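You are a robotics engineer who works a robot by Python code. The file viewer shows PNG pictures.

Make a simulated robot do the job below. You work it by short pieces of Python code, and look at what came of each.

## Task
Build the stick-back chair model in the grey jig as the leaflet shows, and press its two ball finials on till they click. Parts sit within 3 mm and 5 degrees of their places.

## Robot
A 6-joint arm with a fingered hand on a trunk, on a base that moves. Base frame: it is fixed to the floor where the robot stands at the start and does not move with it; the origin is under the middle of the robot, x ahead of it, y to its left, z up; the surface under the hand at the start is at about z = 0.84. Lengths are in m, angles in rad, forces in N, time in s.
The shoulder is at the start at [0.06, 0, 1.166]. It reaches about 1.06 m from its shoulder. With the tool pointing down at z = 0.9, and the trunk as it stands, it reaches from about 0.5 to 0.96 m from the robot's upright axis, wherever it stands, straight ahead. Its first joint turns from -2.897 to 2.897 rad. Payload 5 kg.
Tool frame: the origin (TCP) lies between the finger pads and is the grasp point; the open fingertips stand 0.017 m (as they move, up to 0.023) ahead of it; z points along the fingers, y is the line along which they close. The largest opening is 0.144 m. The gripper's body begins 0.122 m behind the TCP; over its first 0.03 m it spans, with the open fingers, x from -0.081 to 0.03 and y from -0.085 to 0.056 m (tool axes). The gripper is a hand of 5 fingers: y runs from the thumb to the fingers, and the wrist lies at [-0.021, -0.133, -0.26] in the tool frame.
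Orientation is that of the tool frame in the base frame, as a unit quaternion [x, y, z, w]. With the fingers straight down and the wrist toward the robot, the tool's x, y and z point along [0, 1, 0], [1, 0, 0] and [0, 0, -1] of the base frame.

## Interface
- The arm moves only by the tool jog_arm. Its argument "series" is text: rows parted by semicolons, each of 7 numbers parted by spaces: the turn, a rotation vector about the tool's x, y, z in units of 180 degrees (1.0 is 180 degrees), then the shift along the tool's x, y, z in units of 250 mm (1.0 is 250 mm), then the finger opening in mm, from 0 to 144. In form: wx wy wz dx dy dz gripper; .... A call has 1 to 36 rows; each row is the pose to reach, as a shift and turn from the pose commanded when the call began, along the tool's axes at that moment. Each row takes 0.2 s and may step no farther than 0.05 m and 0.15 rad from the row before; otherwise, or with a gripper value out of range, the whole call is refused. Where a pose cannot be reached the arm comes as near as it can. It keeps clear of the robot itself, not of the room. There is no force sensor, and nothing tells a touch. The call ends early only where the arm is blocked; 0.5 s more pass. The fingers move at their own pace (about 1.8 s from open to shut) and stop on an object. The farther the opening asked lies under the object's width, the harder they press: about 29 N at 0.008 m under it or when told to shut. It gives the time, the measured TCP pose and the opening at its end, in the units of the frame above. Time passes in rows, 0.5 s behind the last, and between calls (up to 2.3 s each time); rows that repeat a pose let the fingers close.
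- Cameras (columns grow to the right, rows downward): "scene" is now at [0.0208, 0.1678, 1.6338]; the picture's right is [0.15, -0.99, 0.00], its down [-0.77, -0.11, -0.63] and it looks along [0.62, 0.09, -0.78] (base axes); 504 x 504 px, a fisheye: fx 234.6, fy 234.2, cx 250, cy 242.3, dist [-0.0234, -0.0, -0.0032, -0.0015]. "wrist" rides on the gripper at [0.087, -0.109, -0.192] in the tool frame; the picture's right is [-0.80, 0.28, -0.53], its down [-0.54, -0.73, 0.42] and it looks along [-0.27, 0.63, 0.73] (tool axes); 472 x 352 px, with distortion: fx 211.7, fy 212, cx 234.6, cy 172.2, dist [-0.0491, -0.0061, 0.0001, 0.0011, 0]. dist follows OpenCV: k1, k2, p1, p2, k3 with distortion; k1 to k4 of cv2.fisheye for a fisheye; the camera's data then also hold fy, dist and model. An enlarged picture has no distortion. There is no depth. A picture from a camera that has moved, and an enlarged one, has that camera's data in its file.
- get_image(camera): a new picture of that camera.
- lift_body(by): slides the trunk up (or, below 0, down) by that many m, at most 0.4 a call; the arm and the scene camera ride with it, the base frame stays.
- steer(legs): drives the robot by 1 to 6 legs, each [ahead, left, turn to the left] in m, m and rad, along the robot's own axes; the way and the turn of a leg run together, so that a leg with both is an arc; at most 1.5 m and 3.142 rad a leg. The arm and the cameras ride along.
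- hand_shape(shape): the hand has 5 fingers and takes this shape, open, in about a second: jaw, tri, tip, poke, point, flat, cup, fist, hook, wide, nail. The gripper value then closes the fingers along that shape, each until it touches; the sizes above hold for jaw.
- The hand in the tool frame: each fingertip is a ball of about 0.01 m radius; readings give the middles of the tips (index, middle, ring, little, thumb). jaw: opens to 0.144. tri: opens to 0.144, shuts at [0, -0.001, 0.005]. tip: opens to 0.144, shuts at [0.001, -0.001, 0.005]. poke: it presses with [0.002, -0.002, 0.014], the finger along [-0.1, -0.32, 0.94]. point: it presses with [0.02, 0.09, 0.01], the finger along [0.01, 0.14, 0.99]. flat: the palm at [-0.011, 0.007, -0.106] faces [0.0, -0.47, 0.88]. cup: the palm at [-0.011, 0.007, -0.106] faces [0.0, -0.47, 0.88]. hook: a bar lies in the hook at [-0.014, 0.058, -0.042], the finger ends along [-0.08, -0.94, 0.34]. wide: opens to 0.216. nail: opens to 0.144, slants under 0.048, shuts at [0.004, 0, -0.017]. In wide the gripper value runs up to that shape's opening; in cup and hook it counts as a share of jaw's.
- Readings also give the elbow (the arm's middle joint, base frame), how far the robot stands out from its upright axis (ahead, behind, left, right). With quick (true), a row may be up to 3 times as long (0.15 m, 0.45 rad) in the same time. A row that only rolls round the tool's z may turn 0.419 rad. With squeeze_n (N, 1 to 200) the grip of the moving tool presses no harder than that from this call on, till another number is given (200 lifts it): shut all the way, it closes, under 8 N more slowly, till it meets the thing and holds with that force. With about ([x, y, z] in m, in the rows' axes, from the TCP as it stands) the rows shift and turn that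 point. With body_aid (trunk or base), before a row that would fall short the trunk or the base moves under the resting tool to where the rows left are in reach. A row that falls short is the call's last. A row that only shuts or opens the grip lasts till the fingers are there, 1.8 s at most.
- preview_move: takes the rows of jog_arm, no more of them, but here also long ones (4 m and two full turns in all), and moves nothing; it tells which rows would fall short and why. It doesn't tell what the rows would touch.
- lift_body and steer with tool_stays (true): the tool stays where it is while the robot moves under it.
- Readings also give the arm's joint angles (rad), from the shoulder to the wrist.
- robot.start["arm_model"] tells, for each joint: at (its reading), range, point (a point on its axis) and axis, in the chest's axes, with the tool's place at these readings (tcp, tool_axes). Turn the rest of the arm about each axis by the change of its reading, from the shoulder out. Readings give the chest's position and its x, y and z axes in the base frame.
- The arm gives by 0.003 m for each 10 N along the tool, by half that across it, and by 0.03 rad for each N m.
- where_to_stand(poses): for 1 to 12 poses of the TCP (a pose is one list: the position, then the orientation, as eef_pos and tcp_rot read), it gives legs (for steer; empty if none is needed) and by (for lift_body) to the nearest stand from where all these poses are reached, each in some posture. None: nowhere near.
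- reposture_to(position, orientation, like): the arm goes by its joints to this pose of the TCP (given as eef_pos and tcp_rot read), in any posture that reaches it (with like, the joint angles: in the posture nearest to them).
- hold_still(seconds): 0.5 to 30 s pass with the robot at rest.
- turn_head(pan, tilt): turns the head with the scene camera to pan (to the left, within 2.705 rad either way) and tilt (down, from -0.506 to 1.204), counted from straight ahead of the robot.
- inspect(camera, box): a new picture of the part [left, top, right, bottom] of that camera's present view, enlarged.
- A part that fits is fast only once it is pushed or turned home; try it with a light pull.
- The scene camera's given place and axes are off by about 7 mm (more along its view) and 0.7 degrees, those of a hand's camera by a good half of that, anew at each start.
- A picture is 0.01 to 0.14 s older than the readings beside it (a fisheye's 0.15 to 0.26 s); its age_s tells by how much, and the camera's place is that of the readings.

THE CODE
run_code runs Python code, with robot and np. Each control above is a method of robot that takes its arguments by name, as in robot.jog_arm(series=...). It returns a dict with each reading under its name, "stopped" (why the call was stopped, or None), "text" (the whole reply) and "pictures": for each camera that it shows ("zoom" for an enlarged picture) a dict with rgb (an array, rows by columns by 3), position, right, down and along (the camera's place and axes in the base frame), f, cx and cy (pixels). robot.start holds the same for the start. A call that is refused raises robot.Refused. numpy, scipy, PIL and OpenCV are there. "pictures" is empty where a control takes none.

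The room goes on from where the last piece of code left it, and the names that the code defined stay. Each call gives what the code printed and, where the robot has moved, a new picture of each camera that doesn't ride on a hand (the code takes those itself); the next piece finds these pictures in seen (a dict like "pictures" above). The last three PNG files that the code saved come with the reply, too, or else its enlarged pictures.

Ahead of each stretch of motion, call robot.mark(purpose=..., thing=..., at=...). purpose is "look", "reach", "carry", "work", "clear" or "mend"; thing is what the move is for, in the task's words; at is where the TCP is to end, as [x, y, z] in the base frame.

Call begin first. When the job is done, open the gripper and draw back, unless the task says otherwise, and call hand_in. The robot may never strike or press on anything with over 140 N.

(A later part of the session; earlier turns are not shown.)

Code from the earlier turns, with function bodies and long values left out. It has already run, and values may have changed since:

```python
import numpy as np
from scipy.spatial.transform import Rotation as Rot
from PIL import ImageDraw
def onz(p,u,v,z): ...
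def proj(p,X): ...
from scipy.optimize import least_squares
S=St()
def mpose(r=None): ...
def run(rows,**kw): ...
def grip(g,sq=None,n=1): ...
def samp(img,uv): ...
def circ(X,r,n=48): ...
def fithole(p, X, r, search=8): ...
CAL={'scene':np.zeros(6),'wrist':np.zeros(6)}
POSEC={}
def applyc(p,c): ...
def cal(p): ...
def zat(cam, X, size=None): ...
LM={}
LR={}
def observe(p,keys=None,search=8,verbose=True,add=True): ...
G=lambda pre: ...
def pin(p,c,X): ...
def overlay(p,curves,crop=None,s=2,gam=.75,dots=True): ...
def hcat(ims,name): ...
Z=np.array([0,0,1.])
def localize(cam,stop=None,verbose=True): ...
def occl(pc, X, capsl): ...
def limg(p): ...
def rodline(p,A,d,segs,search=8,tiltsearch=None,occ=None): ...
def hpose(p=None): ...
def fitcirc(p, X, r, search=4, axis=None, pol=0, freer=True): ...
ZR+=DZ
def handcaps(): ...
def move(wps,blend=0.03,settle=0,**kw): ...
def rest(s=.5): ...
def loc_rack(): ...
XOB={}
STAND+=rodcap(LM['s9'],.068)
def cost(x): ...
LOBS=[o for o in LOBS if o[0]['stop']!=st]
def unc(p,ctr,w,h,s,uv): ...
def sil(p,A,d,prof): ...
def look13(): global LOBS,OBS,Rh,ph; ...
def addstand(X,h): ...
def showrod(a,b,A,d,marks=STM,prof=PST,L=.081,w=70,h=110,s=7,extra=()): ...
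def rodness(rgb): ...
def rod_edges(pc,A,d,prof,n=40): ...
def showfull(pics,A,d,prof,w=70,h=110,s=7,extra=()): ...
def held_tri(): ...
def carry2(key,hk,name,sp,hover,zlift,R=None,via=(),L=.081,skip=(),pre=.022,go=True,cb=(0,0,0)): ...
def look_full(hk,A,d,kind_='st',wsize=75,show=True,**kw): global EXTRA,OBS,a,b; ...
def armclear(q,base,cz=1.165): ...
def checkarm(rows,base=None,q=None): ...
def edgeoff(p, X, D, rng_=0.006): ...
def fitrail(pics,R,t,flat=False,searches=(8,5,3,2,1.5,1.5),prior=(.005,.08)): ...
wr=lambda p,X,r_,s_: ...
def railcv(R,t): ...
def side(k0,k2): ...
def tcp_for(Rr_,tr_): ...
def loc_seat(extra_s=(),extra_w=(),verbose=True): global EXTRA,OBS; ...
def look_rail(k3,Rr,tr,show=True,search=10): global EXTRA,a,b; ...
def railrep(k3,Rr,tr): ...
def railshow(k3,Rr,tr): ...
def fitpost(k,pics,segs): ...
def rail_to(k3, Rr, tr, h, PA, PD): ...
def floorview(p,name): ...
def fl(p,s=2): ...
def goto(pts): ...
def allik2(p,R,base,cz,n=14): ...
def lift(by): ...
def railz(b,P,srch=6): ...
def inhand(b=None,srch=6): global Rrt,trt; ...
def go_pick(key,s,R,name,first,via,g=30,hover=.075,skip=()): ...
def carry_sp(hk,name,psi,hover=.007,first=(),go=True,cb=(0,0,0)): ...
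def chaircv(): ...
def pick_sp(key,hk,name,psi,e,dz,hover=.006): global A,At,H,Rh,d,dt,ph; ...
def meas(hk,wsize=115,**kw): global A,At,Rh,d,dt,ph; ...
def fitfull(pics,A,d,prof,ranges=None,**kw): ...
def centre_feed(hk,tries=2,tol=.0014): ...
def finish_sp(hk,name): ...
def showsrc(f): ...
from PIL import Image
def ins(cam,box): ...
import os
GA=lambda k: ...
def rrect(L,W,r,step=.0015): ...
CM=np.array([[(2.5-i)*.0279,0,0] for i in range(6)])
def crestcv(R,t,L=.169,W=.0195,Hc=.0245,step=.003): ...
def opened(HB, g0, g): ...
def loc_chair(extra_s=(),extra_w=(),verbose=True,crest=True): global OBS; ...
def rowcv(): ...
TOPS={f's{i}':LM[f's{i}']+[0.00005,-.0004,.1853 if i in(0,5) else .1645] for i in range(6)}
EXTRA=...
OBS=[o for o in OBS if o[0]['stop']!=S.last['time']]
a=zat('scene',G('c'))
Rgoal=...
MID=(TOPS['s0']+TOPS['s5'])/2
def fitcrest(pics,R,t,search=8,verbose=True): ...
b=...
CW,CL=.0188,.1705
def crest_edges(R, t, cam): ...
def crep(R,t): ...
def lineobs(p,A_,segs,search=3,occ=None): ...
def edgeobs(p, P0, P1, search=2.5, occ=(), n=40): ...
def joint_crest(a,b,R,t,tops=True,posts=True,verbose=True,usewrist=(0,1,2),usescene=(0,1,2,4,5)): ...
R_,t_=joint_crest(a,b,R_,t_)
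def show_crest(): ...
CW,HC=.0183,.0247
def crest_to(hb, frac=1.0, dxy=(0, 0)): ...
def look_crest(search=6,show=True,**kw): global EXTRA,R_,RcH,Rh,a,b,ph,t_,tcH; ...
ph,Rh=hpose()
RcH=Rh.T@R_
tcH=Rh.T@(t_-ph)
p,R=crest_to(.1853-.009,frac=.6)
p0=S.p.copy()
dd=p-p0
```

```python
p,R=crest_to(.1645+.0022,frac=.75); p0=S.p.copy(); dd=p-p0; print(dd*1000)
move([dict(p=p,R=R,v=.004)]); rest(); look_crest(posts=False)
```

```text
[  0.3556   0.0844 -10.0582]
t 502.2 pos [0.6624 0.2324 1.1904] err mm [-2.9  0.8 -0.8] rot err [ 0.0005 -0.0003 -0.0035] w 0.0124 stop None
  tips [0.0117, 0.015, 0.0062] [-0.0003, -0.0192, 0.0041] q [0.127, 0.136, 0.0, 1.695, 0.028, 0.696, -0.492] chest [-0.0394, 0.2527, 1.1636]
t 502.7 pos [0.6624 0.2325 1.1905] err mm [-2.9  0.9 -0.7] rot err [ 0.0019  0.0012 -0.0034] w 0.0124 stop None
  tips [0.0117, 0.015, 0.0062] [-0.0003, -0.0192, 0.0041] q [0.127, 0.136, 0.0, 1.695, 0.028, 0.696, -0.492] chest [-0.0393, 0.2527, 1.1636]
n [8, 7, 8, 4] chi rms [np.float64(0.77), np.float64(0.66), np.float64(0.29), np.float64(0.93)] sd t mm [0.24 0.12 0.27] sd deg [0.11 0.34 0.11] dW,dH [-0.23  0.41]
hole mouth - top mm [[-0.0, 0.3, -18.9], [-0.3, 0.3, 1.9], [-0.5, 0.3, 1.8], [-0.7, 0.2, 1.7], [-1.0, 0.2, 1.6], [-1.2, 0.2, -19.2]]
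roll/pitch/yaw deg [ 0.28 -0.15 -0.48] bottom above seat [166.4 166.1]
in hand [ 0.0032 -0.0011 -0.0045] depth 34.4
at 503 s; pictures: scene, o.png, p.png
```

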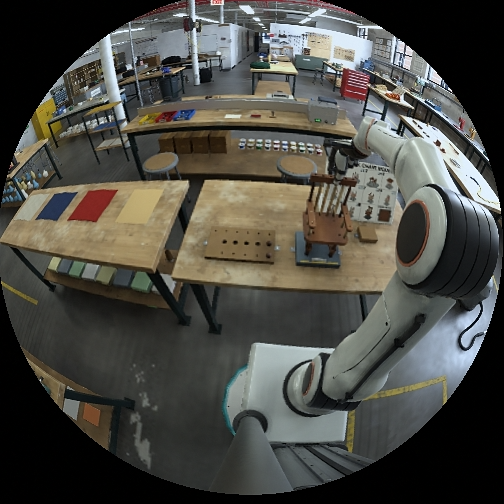

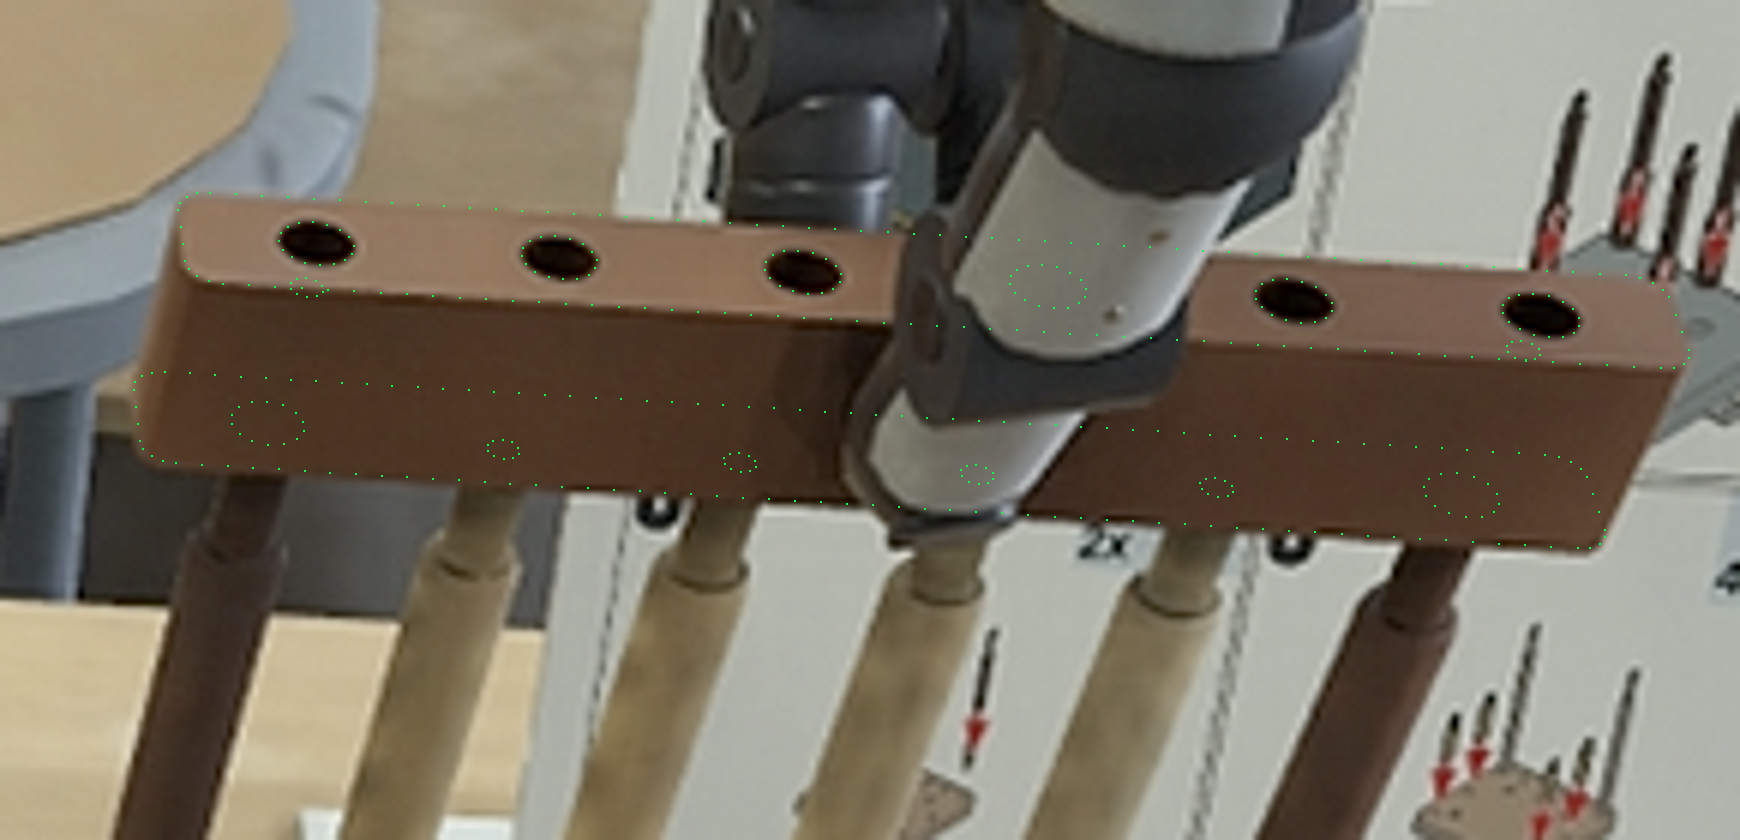

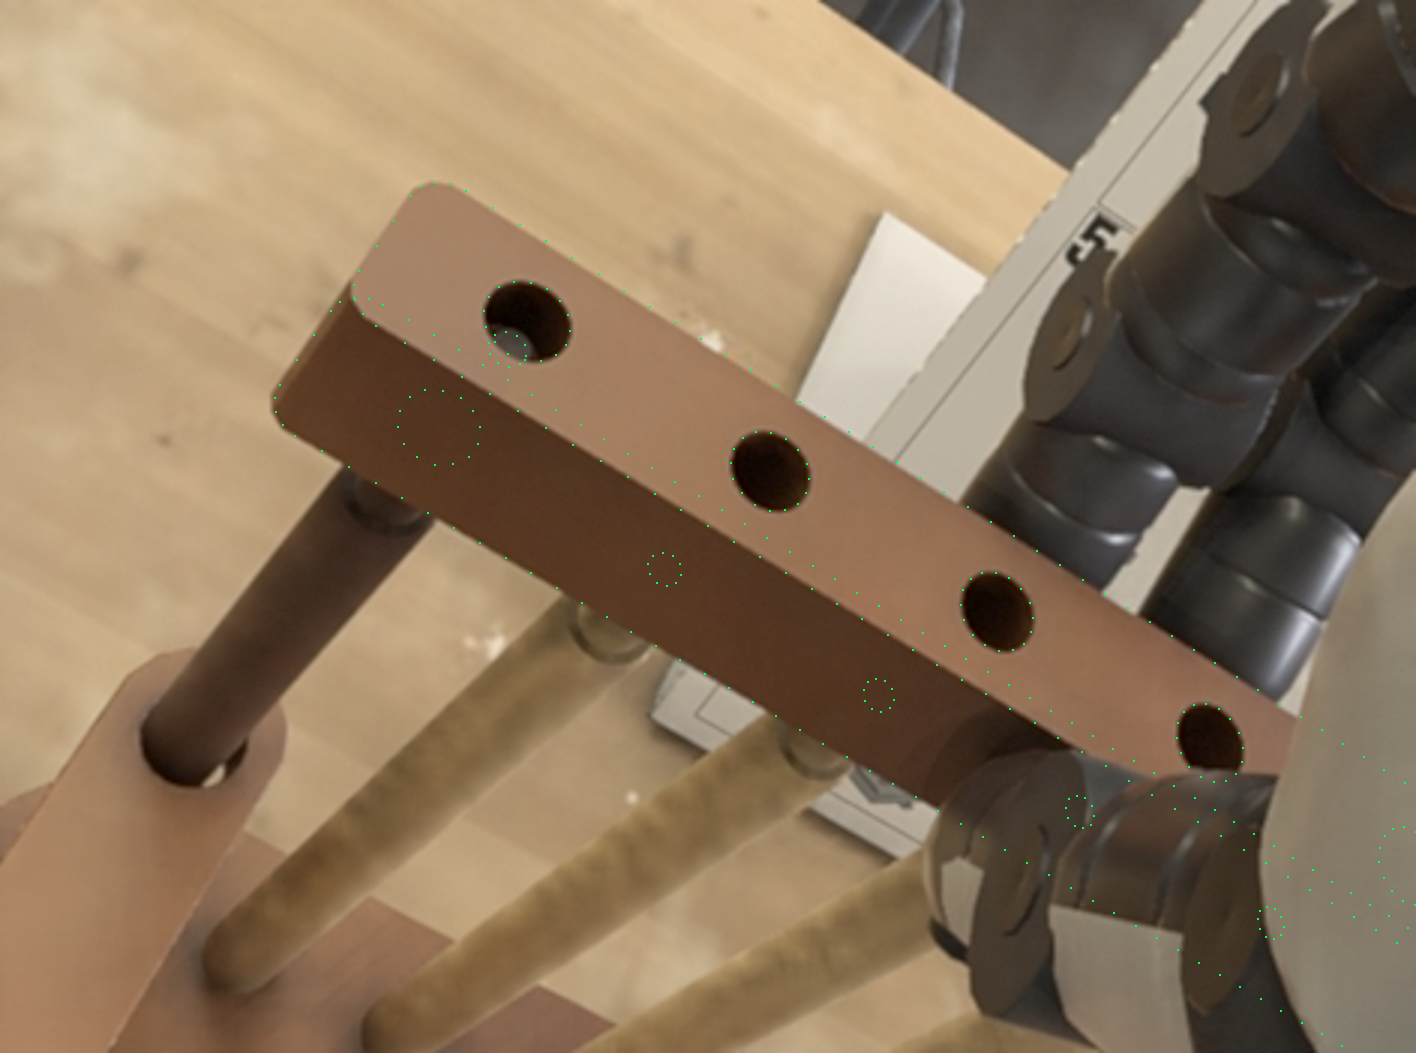

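```python
p,R=crest_to(.1645-.0075,frac=.5); p0=S.p.copy(); dd=p-p0; print(dd*1000)
run([(p0+dd*[.8,.8,.3],R,0),(p0+dd*[.8,.8,.65],R,0),(p0+dd*[.8,.8,1],R,0)]); rest(); look_crest(posts=False)
```

```text
[ 0.5087 -0.1966 -9.2481]
t 503.8 pos [0.6644 0.232  1.1824] err mm [-1.3  0.6  0.5] rot err [ 0.0042  0.0023 -0.0004] w 0.0124 stop None
  tips [0.0117, 0.015, 0.0062] [-0.0003, -0.0192, 0.0041] q [0.133, 0.145, 0.0, 1.707, 0.054, 0.679, -0.517] chest [-0.0393, 0.2527, 1.1636]
t 504.3 pos [0.6644 0.2321 1.1823] err mm [-1.3  0.7  0.4] rot err [0.0027 0.0037 0.0008] w 0.0124 stop None
  tips [0.0117, 0.015, 0.0062] [-0.0003, -0.0192, 0.0041] q [0.133, 0.145, 0.0, 1.707, 0.054, 0.679, -0.517] chest [-0.0393, 0.2527, 1.1636]
n [8, 6, 8, 4] chi rms [np.float64(0.81), np.float64(0.46), np.float64(0.45), np.float64(0.91)] sd t mm [0.23 0.12 0.27] sd deg [0.11 0.34 0.11] dW,dH [-0.17  0.41]
hole mouth - top mm [[-0.2, -0.7, -28.2], [-0.3, -0.7, -7.4], [-0.3, -0.7, -7.4], [-0.4, -0.8, -7.4], [-0.4, -0.8, -7.4], [-0.4, -0.7, -28.2]]
roll/pitch/yaw deg [ 0.27  0.01 -0.09] bottom above seat [157.1 157.1]
in hand [ 0.0033 -0.0013 -0.0047] depth 34.4
at 504 s; pictures: scene, o.png, p.png
```

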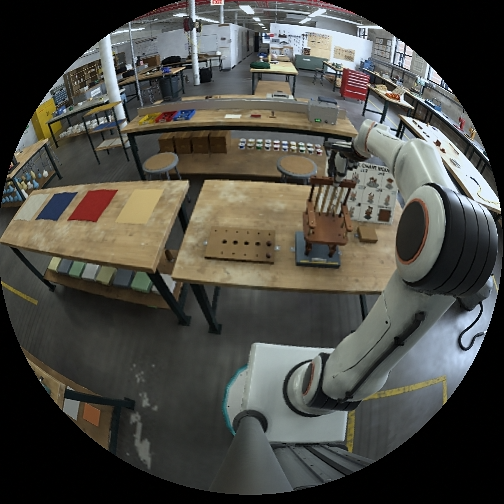

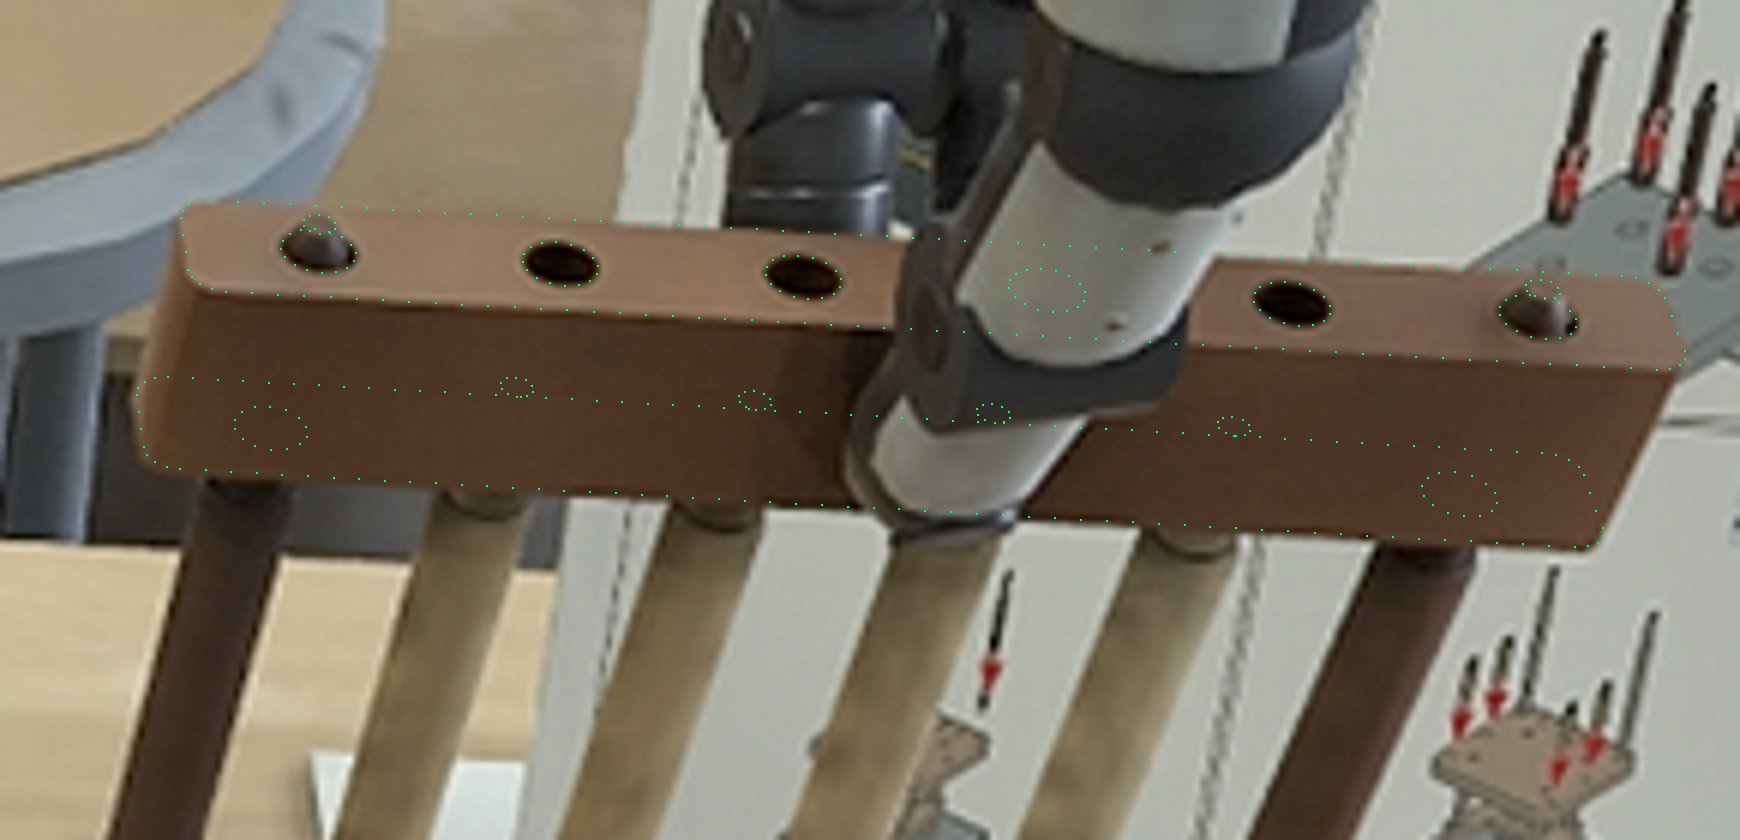

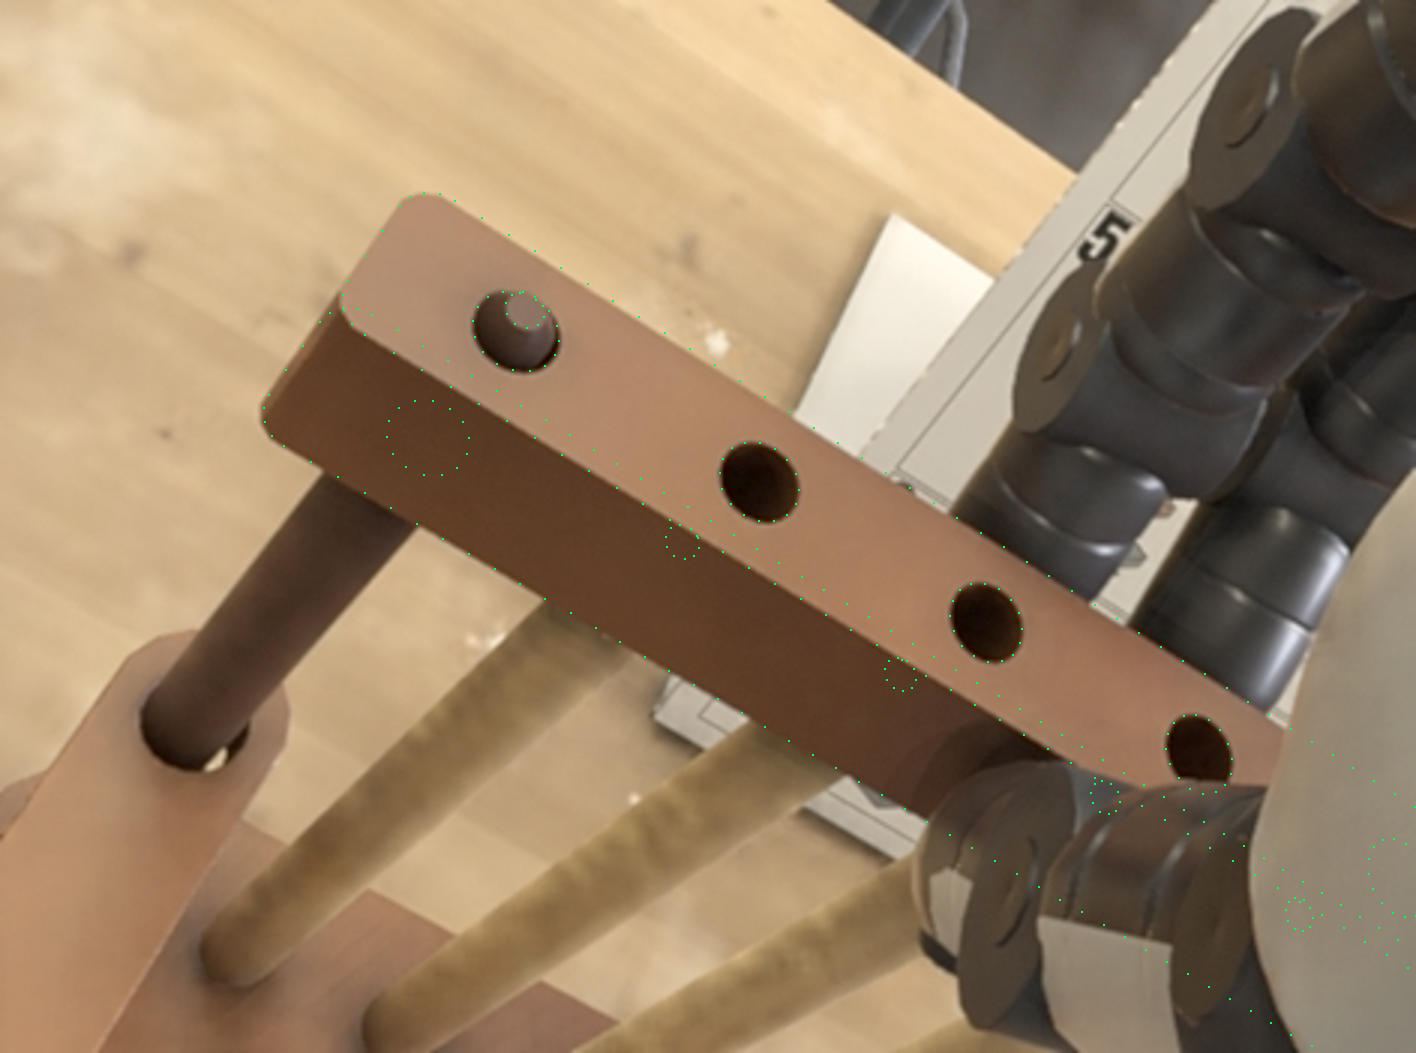

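```python
p0=S.p.copy(); dd=np.array([.0002,.0004,-.0086])
move([dict(p=p0+dd,v=.004)])
robot.mark(purpose='clear',thing='crest rail',at=list(S.p+Z*.05)); grip(36,n=1); rest(); look_crest(posts=False)
FIN={'fA':np.array([.596,.441,.872]),'fB':np.array([.533,.437,.872])}
f_=zat('scene',list(FIN.values())); hcat([overlay(f_,[],(list(FIN.values()),200,200),5)],'q.png')
```

```text
t 505.2 pos [0.6651 0.2332 1.1748] err mm [-0.8  1.4  1.5] rot err [0.0013 0.0022 0.0008] w 0.0128 stop None
  tips [0.0117, 0.015, 0.0062] [-0.0003, -0.0192, 0.0041] q [0.131, 0.15, 0.0, 1.717, 0.065, 0.658, -0.517] chest [-0.0395, 0.2527, 1.1637]
t 506.9 pos [0.6638 0.2322 1.1736] err mm [-2.1  0.4  0.3] rot err [0.0027 0.0037 0.0008] w 0.035 stop None
  tips [0.0123, 0.0284, 0.0064] [0.0, -0.0293, 0.0039] q [0.131, 0.152, 0.0, 1.719, 0.066, 0.656, -0.517] chest [-0.0393, 0.2527, 1.1636]
t 507.4 pos [0.6638 0.2322 1.1736] err mm [-2.1  0.4  0.3] rot err [0.0027 0.0037 0.0008] w 0.035 stop None
  tips [0.0123, 0.0284, 0.0064] [0.0, -0.0293, 0.0039] q [0.131, 0.152, 0.0, 1.719, 0.066, 0.656, -0.517] chest [-0.0393, 0.2527, 1.1636]
n [8, 6, 6, 4] chi rms [np.float64(0.88), np.float64(0.55), np.float64(0.33), np.float64(0.82)] sd t mm [0.34 0.14 0.34] sd deg [0.12 0.35 0.12] dW,dH [-0.2   0.37]
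hole mouth - top mm [[0.3, -0.5, -34.8], [0.2, -0.5, -14.0], [0.4, -0.5, -14.0], [0.4, -0.6, -14.1], [0.4, -0.6, -14.1], [0.4, -0.5, -35.0]]
roll/pitch/yaw deg [ 0.71 -0.09  0.04] bottom above seat [150.5 150.3]
in hand [ 0.0032 -0.0011 -0.006 ] depth 57.7
at 507 s; pictures: scene, o.png, p.png, q.png
```

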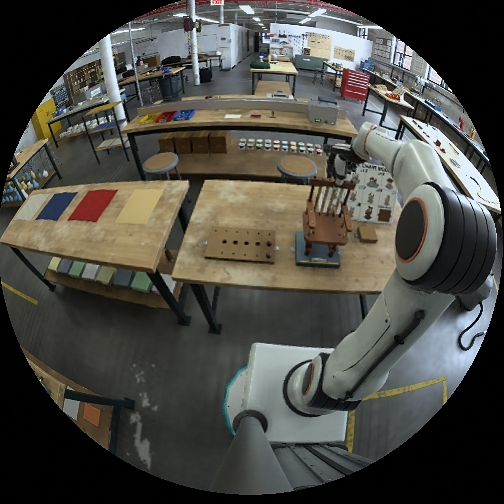

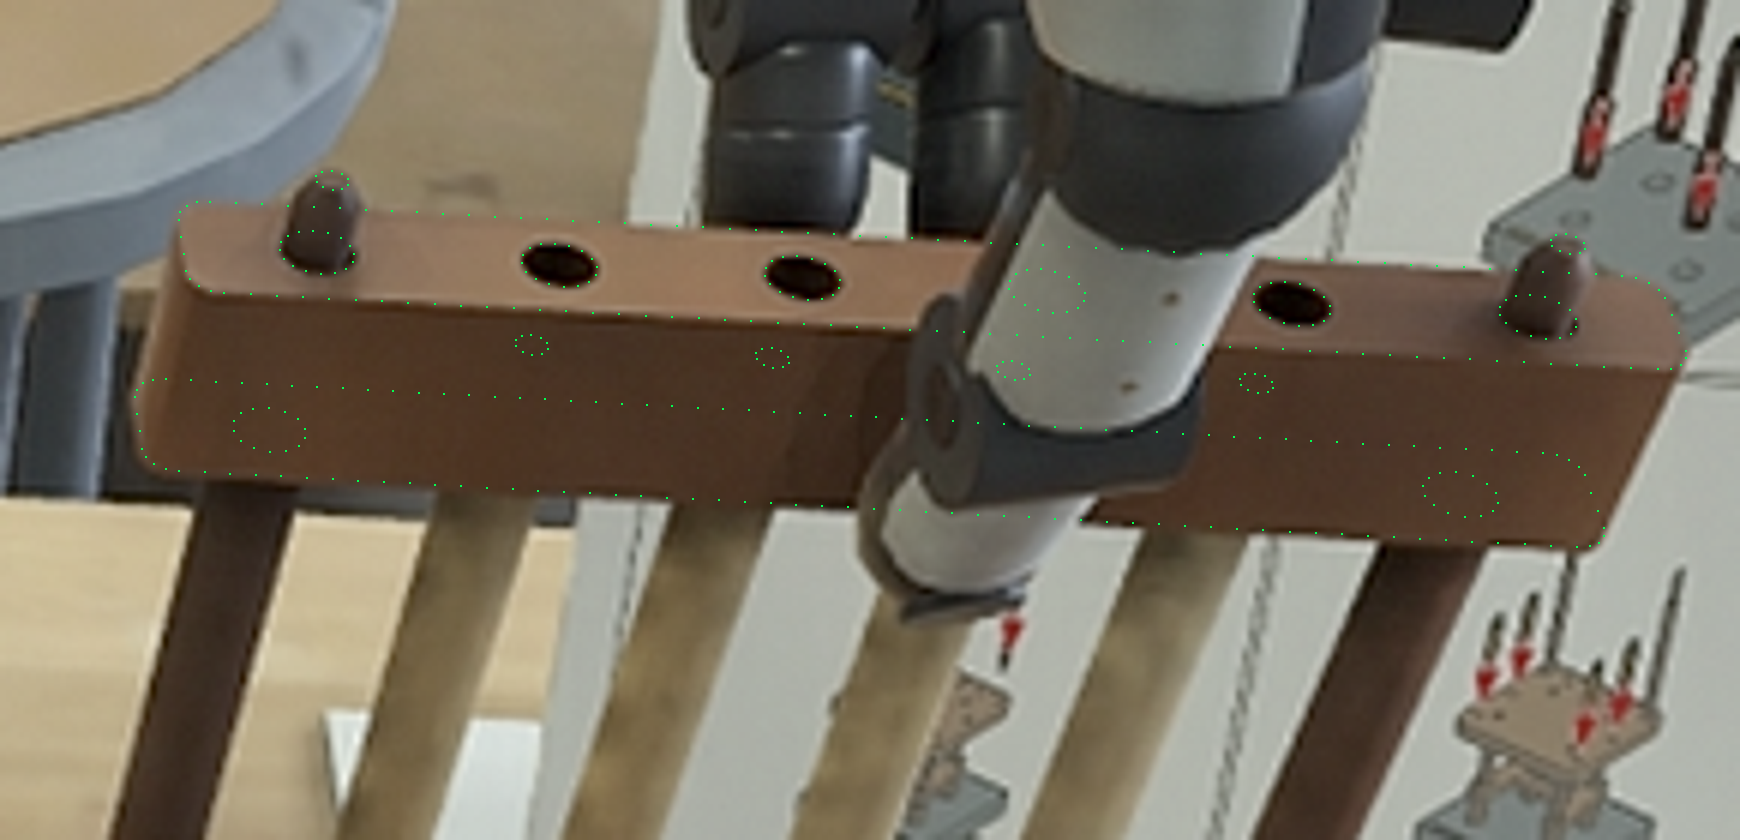

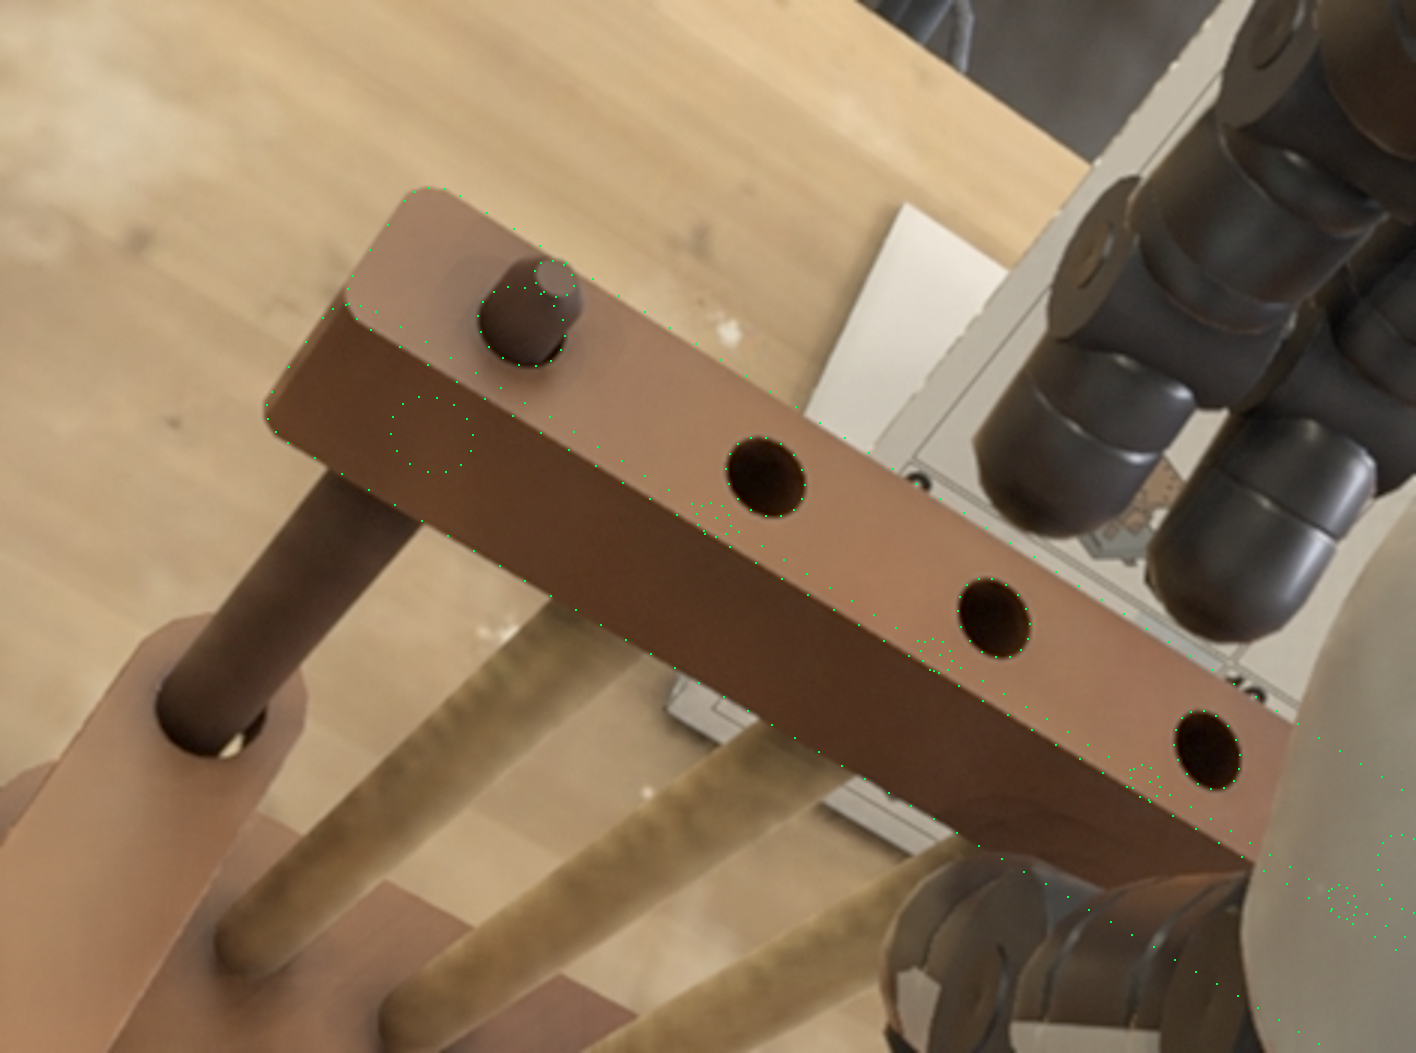

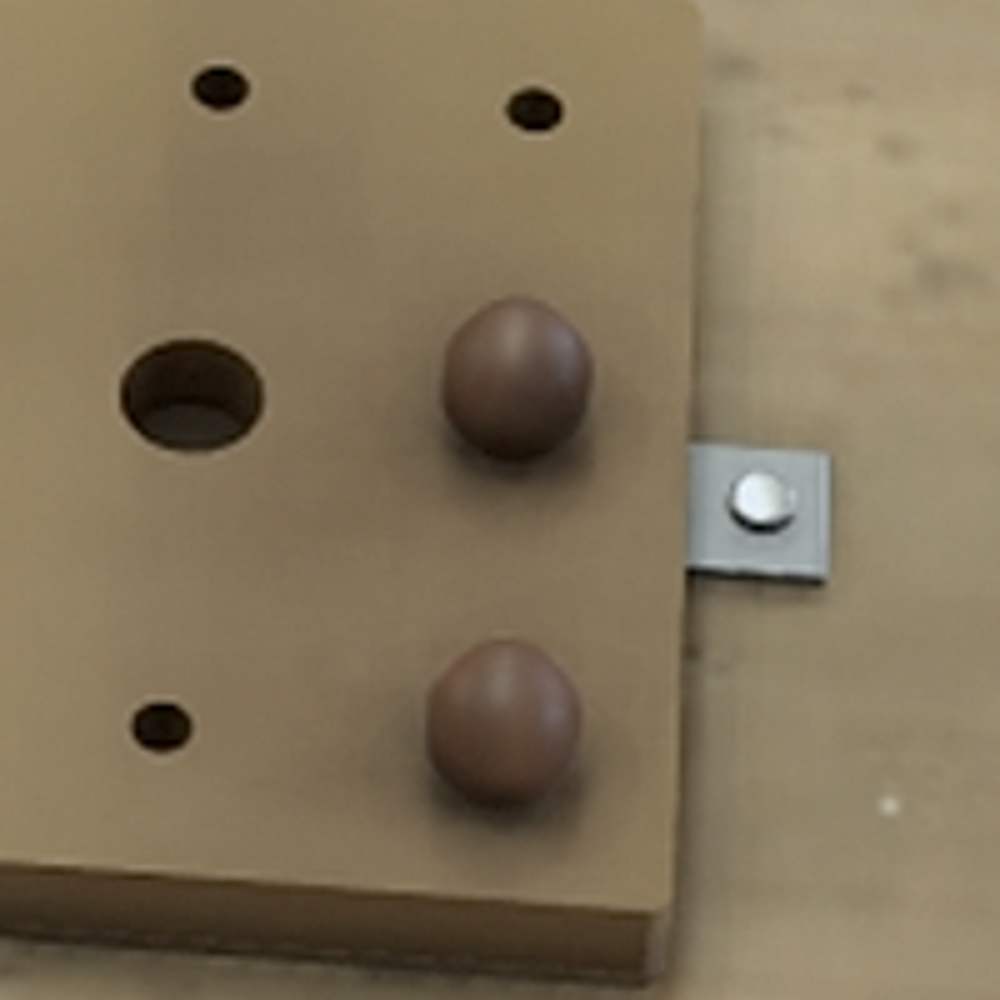

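```python
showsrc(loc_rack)
CREST=(R_.copy(),t_.copy()); SAVEPOSE=dict(POSEC)
for i in (1,2,3,4): LM[f'k{i}']=CM[i]@R_.T+t_; LR[f'k{i}']=.0043
XOB['crest']=(t_+R_@[.076,0,-.0125],t_+R_@[-.076,0,-.0125],.0135)
def ellsil(pc,C,r,c,ax=Z,n=72):
    # silhouette of a spheroid: 3D points
    e1=np.cross([0,1,0],ax);e1/=np.linalg.norm(e1);e2=np.cross(ax,e1); M=np.c_[e1*r,e2*r,ax*c]; o=np.linalg.solve(M,pc['position']-C); D=np.linalg.norm(o); u=o/D
    a1=np.cross(u,[0,0,1.]);a1/=np.linalg.norm(a1);a2=np.cross(u,a1); t=np.linspace(0,2*np.pi,n,endpoint=False)[:,None]
    return C+(u/D+np.sqrt(1-1/D**2)*(np.cos(t)*a1+np.sin(t)*a2))@M.T
st=S.last['time']; OBS=[o for o in OBS if o[0]['stop']!=st]
f2=zat('scene',G('r')); observe(f_,['r0','r1'],6); observe(f2,G and ['r0','r1','r2','r3'],6); localize('scene')
pc=cal(f_); uvc=proj(pc,list(FIN.values())); cen=(uvc.min(0)+uvc.max(0))/2; l,t=int(cen[0]-100),int(cen[1]-100)
im=overlay(f_,[ellsil(pc,X,.0107,.0115) for X in FIN.values()],(list(FIN.values()),150,150),8); hcat([im],'q.png'); print(uvc)
```

```text
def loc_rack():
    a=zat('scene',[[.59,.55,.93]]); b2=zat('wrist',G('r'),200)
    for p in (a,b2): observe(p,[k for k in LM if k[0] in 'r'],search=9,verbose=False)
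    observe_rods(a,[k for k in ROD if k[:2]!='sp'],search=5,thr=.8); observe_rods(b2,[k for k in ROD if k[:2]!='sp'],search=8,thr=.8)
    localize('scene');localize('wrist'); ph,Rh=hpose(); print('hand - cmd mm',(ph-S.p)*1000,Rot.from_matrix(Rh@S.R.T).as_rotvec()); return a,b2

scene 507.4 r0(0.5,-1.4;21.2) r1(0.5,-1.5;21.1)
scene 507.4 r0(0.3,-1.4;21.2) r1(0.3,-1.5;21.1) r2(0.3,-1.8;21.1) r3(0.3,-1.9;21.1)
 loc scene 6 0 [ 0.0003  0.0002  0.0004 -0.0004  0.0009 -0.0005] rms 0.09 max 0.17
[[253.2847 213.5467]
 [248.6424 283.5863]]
at 507 s; pictures: q.png
```

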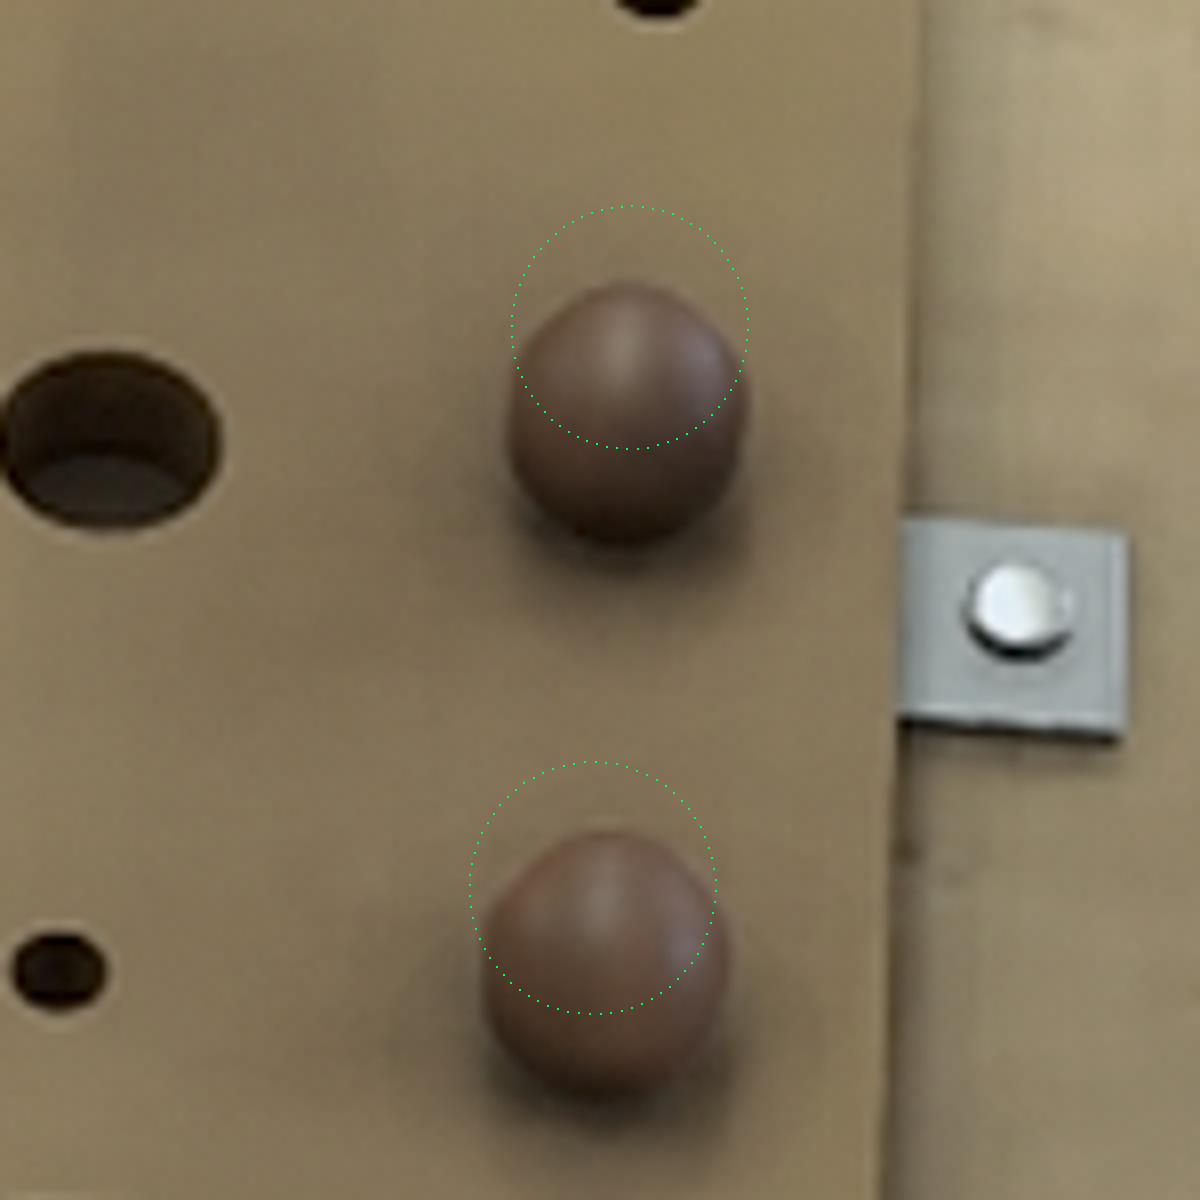

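```python
FIN={'fA':onz(pc,*(np.array([628,415])/8+[int(cen[0]-75),int(cen[1]-75)]-.44),.872),'fB':onz(pc,*(np.array([606,965])/8+[int(cen[0]-75),int(cen[1]-75)]-.44),.872)}
print(FIN)
seenp={}
for p,k,uv in OBS: seenp[id(p)]=p
for p,k,m in LOBS: seenp[id(p)]=p
cands=[]
for p in seenp.values():
    q_=cal(p); Hh,W=p['rgb'].shape[:2]
    for k,X in FIN.items():
        dep=(X-q_['position'])@q_['along']
        if dep<.05: continue
        u,v=proj(q_,X)[0]; rp=.011*p['f']/dep
        if rp+3<u<W-rp-3 and rp+3<v<Hh-rp-3:
            dv=q_['position']-X; cands.append((rp,k,p,np.degrees(np.arcsin(dv[2]/np.linalg.norm(dv))),np.degrees(np.arctan2(dv[1],dv[0])),np.linalg.norm(dv)))
cands.sort(key=lambda c:c[5]); print(len(seenp),len(cands))
for c in cands[:24]: print(round(c[0],1),c[1],c[2]['cam'],c[2]['stop'],'el',round(c[3]),'az',round(c[4]),'d',round(c[5],3))
ims=[]
for c in cands[:12]:
    w=int(c[0]*3.2); im=overlay(c[2],[],([FIN[c[1]]],w,w),1).resize((320,320),Image.BICUBIC); ims.append(np.array(im))
while len(ims)<12: ims.append(np.zeros((320,320,3),np.uint8))
Image.fromarray(np.vstack([np.hstack(ims[:6]),np.hstack(ims[6:])])).save('o.png')
print(os.listdir('pics')[:5],len(os.listdir('pics')))
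```

```text
{'fA': array([0.5859, 0.44  , 0.872 ]), 'fB': array([0.525 , 0.4349, 0.872 ])}
335 79
16.1 fA wrist 173.6 el 54 az 118 d 0.312
16.6 fB wrist 219.8 el 40 az 134 d 0.315
16.4 fB wrist 225.2 el 41 az 134 d 0.318
15.4 fA wrist 189.2 el 45 az 105 d 0.339
15.2 fA wrist 219.8 el 36 az 144 d 0.349
15.0 fA wrist 225.2 el 36 az 144 d 0.352
12.8 fA wrist 406.3 el 69 az 94 d 0.362
14.0 fB wrist 406.3 el 67 az 69 d 0.367
14.4 fB wrist 250.4 el 40 az 91 d 0.377
14.2 fA wrist 250.4 el 40 az 103 d 0.379
16.4 fA wrist 446.4 el 61 az 119 d 0.386
12.0 fA wrist 410.2 el 71 az 94 d 0.392
13.3 fB wrist 211.3 el 53 az 136 d 0.393
13.0 fB wrist 410.2 el 69 az 69 d 0.397
13.5 fA wrist 428.4 el 56 az 96 d 0.401
12.9 fA wrist 104.2 el 60 az 72 d 0.402
14.6 fB wrist 428.4 el 55 az 80 d 0.405
13.5 fB wrist 266.8 el 35 az 91 d 0.411
13.3 fA wrist 266.8 el 35 az 102 d 0.413
13.1 fB wrist 104.2 el 56 az 58 d 0.418
12.4 fA wrist 211.3 el 49 az 146 d 0.42
11.7 fB wrist 243.9 el 53 az 93 d 0.453
11.5 fA wrist 243.9 el 53 az 106 d 0.456
11.9 fA wrist 156.3 el 48 az 86 d 0.464
['1353_scene.png', '011_zoom.png', '1131_zoom.json', '645_scene.json', '516_wrist.png'] 2138
at 507 s; pictures: o.png
```

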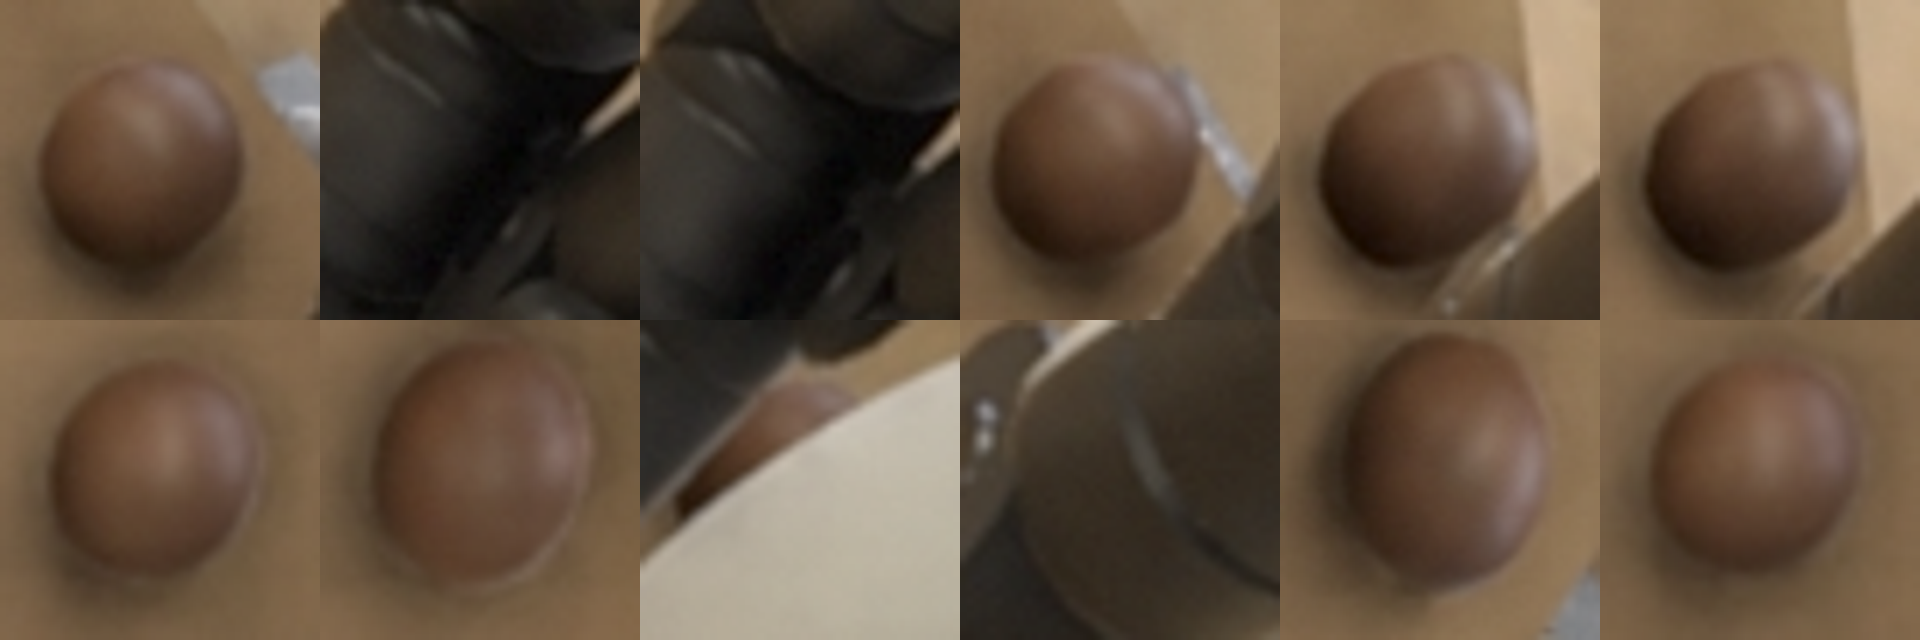

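```python
from scipy.spatial import ConvexHull
TH=np.linspace(0,2*np.pi,60,endpoint=False); DIRS=np.c_[np.cos(TH),np.sin(TH)]
def finpts(B,prof,ax=Z,n=48):
    e1=np.cross([0,1,0],ax);e1/=np.linalg.norm(e1);e2=np.cross(ax,e1); t=np.linspace(0,2*np.pi,n,endpoint=False)[:,None]; ring=np.cos(t)*e1+np.sin(t)*e2
    return np.concatenate([B+ax*z+r*ring for z,r in prof])
def finsil(pc,B,prof,ax=Z,n=72):
    uv=proj(pc,finpts(B,prof,ax)); h=ConvexHull(uv); P=uv[h.vertices]; P=np.r_[P,P[:1]]; s=np.r_[0,np.cumsum(np.linalg.norm(np.diff(P,axis=0),axis=1))]; si=np.linspace(0,s[-1],n,endpoint=False)
    E=np.c_[np.interp(si,s,P[:,0]),np.interp(si,s,P[:,1])]; t=np.roll(E,-1,0)-np.roll(E,1,0); N=np.c_[t[:,1],-t[:,0]]; N/=np.linalg.norm(N,axis=1)[:,None]
    if ((E-E.mean(0))*N).sum()<0: N=-N
    return E,N
def sdist(pc,B,prof,pts,ax=Z):
    h=ConvexHull(proj(pc,finpts(B,prof,ax))); return (pts@h.equations[:,:2].T+h.equations[:,2]).max(1)
def finedges(p,B,prof,sr,ax=Z,n=72):
    pc=cal(p); img=limg(p); E,N=finsil(pc,B,prof,ax,n); o=np.arange(-sr-1,sr+1.01,.25); P=E[:,None]+o[None,:,None]*N[:,None]
    g=np.linalg.norm(samp(img,P+.7*N[:,None])-samp(img,P-.7*N[:,None]),axis=-1)*np.exp(-.5*(o/(sr*1.2))**2); k=g.argmax(1); mx=g.max(1)
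    ww=np.clip(g-.7*mx[:,None],0,None)*(np.abs(o[None]-o[k][:,None])<1.3); off=(ww*o).sum(1)/(ww.sum(1)+1e-9)
    return E+off[:,None]*N,np.clip(mx/np.median(mx),0,1)*(k>0)*(k<len(o)-1)
def mkprof(x): return [(0,x[0]),(x[1],x[2]),(x[3],x[2]),(x[4],x[5]),(x[6],x[7])]
views=[(cands[i][1],cands[i][2]) for i in (0,3,4,5,6,7,10,11,12,13,14,15)]+[('fA',f_),('fB',f_)]
xp=np.array([.007,.007,.0107,.015,.0205,.007,.0235,.002]); xb=np.r_[FIN['fA'][:2],FIN['fB'][:2]]; xs=np.zeros((len(views),2)); xp0=xp.copy()
for sr in (3,2,1.5,1.2):
    Bs={'fA':np.r_[xb[:2],ZR],'fB':np.r_[xb[2:],ZR]}
    ed=[finedges(p,Bs[k],mkprof(xp),sr) for k,p in views]; pcs=[cal(p) for k,p in views]
    def f(x):
        Bs={'fA':np.r_[x[8:10],ZR],'fB':np.r_[x[10:12],ZR]}; sh=x[12:].reshape(-1,2)*1000
        o=np.concatenate([sdist(pc_,Bs[k],mkprof(x[:8]),e_[0]+s_)*e_[1]/.3 for (k,p),pc_,e_,s_ in zip(views,pcs,ed,sh)])
        return np.r_[np.sign(o)*np.sqrt(2*np.log1p(o**2/2)),(x[:8]-xp0)/.003,sh.ravel()/.2]
    x=least_squares(f,np.r_[xp,xb,xs.ravel()],x_scale=.001,diff_step=None,max_nfev=25).x; xp,xb,xs=x[:8],x[8:12],x[12:].reshape(-1,2)
    print((xp*1000).round(2),xb.round(4))
FP=mkprof(xp); Bs={'fA':np.r_[xb[:2],ZR],'fB':np.r_[xb[2:],ZR]}
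def showfin(p,B,prof,ax=Z,size=320,k=3.2):
    pc=cal(p); E,N=finsil(pc,B,prof,ax,48); c=E.mean(0); w=int(np.ptp(E,axis=0).max()/2*k); l,t=int(c[0]-w/2),int(c[1]-w/2); s=size/w
    im=Image.fromarray((255*(p['rgb']/255.)**.75).astype(np.uint8)).crop((l,t,l+w,t+w)).resize((size,size),Image.BICUBIC); dr=ImageDraw.Draw(im)
    for u,v in (E-[l,t]+.5)*s-.5: dr.rectangle([u-.5,v-.5,u+.5,v+.5],fill=(0,255,80))
    return im
ims=[np.array(showfin(p,Bs[k],FP,size=280)) for k,p in views]
Image.fromarray(np.vstack([np.hstack(ims[:7]),np.hstack(ims[7:])])).save('o.png')
```

```text
[ 8.06  5.37 10.76 13.49 19.07  7.76 23.1   1.74] [0.5876 0.4405 0.5262 0.435 ]
[ 8.29  5.   10.71 13.22 18.88  7.72 22.97  1.64] [0.5879 0.4405 0.5266 0.435 ]
[ 8.36  4.92 10.69 13.11 18.75  7.74 22.89  1.59] [0.588  0.4405 0.5267 0.435 ]
[ 8.39  4.91 10.67 13.06 18.68  7.75 22.86  1.57] [0.5881 0.4404 0.5268 0.435 ]
at 507 s; pictures: o.png
```

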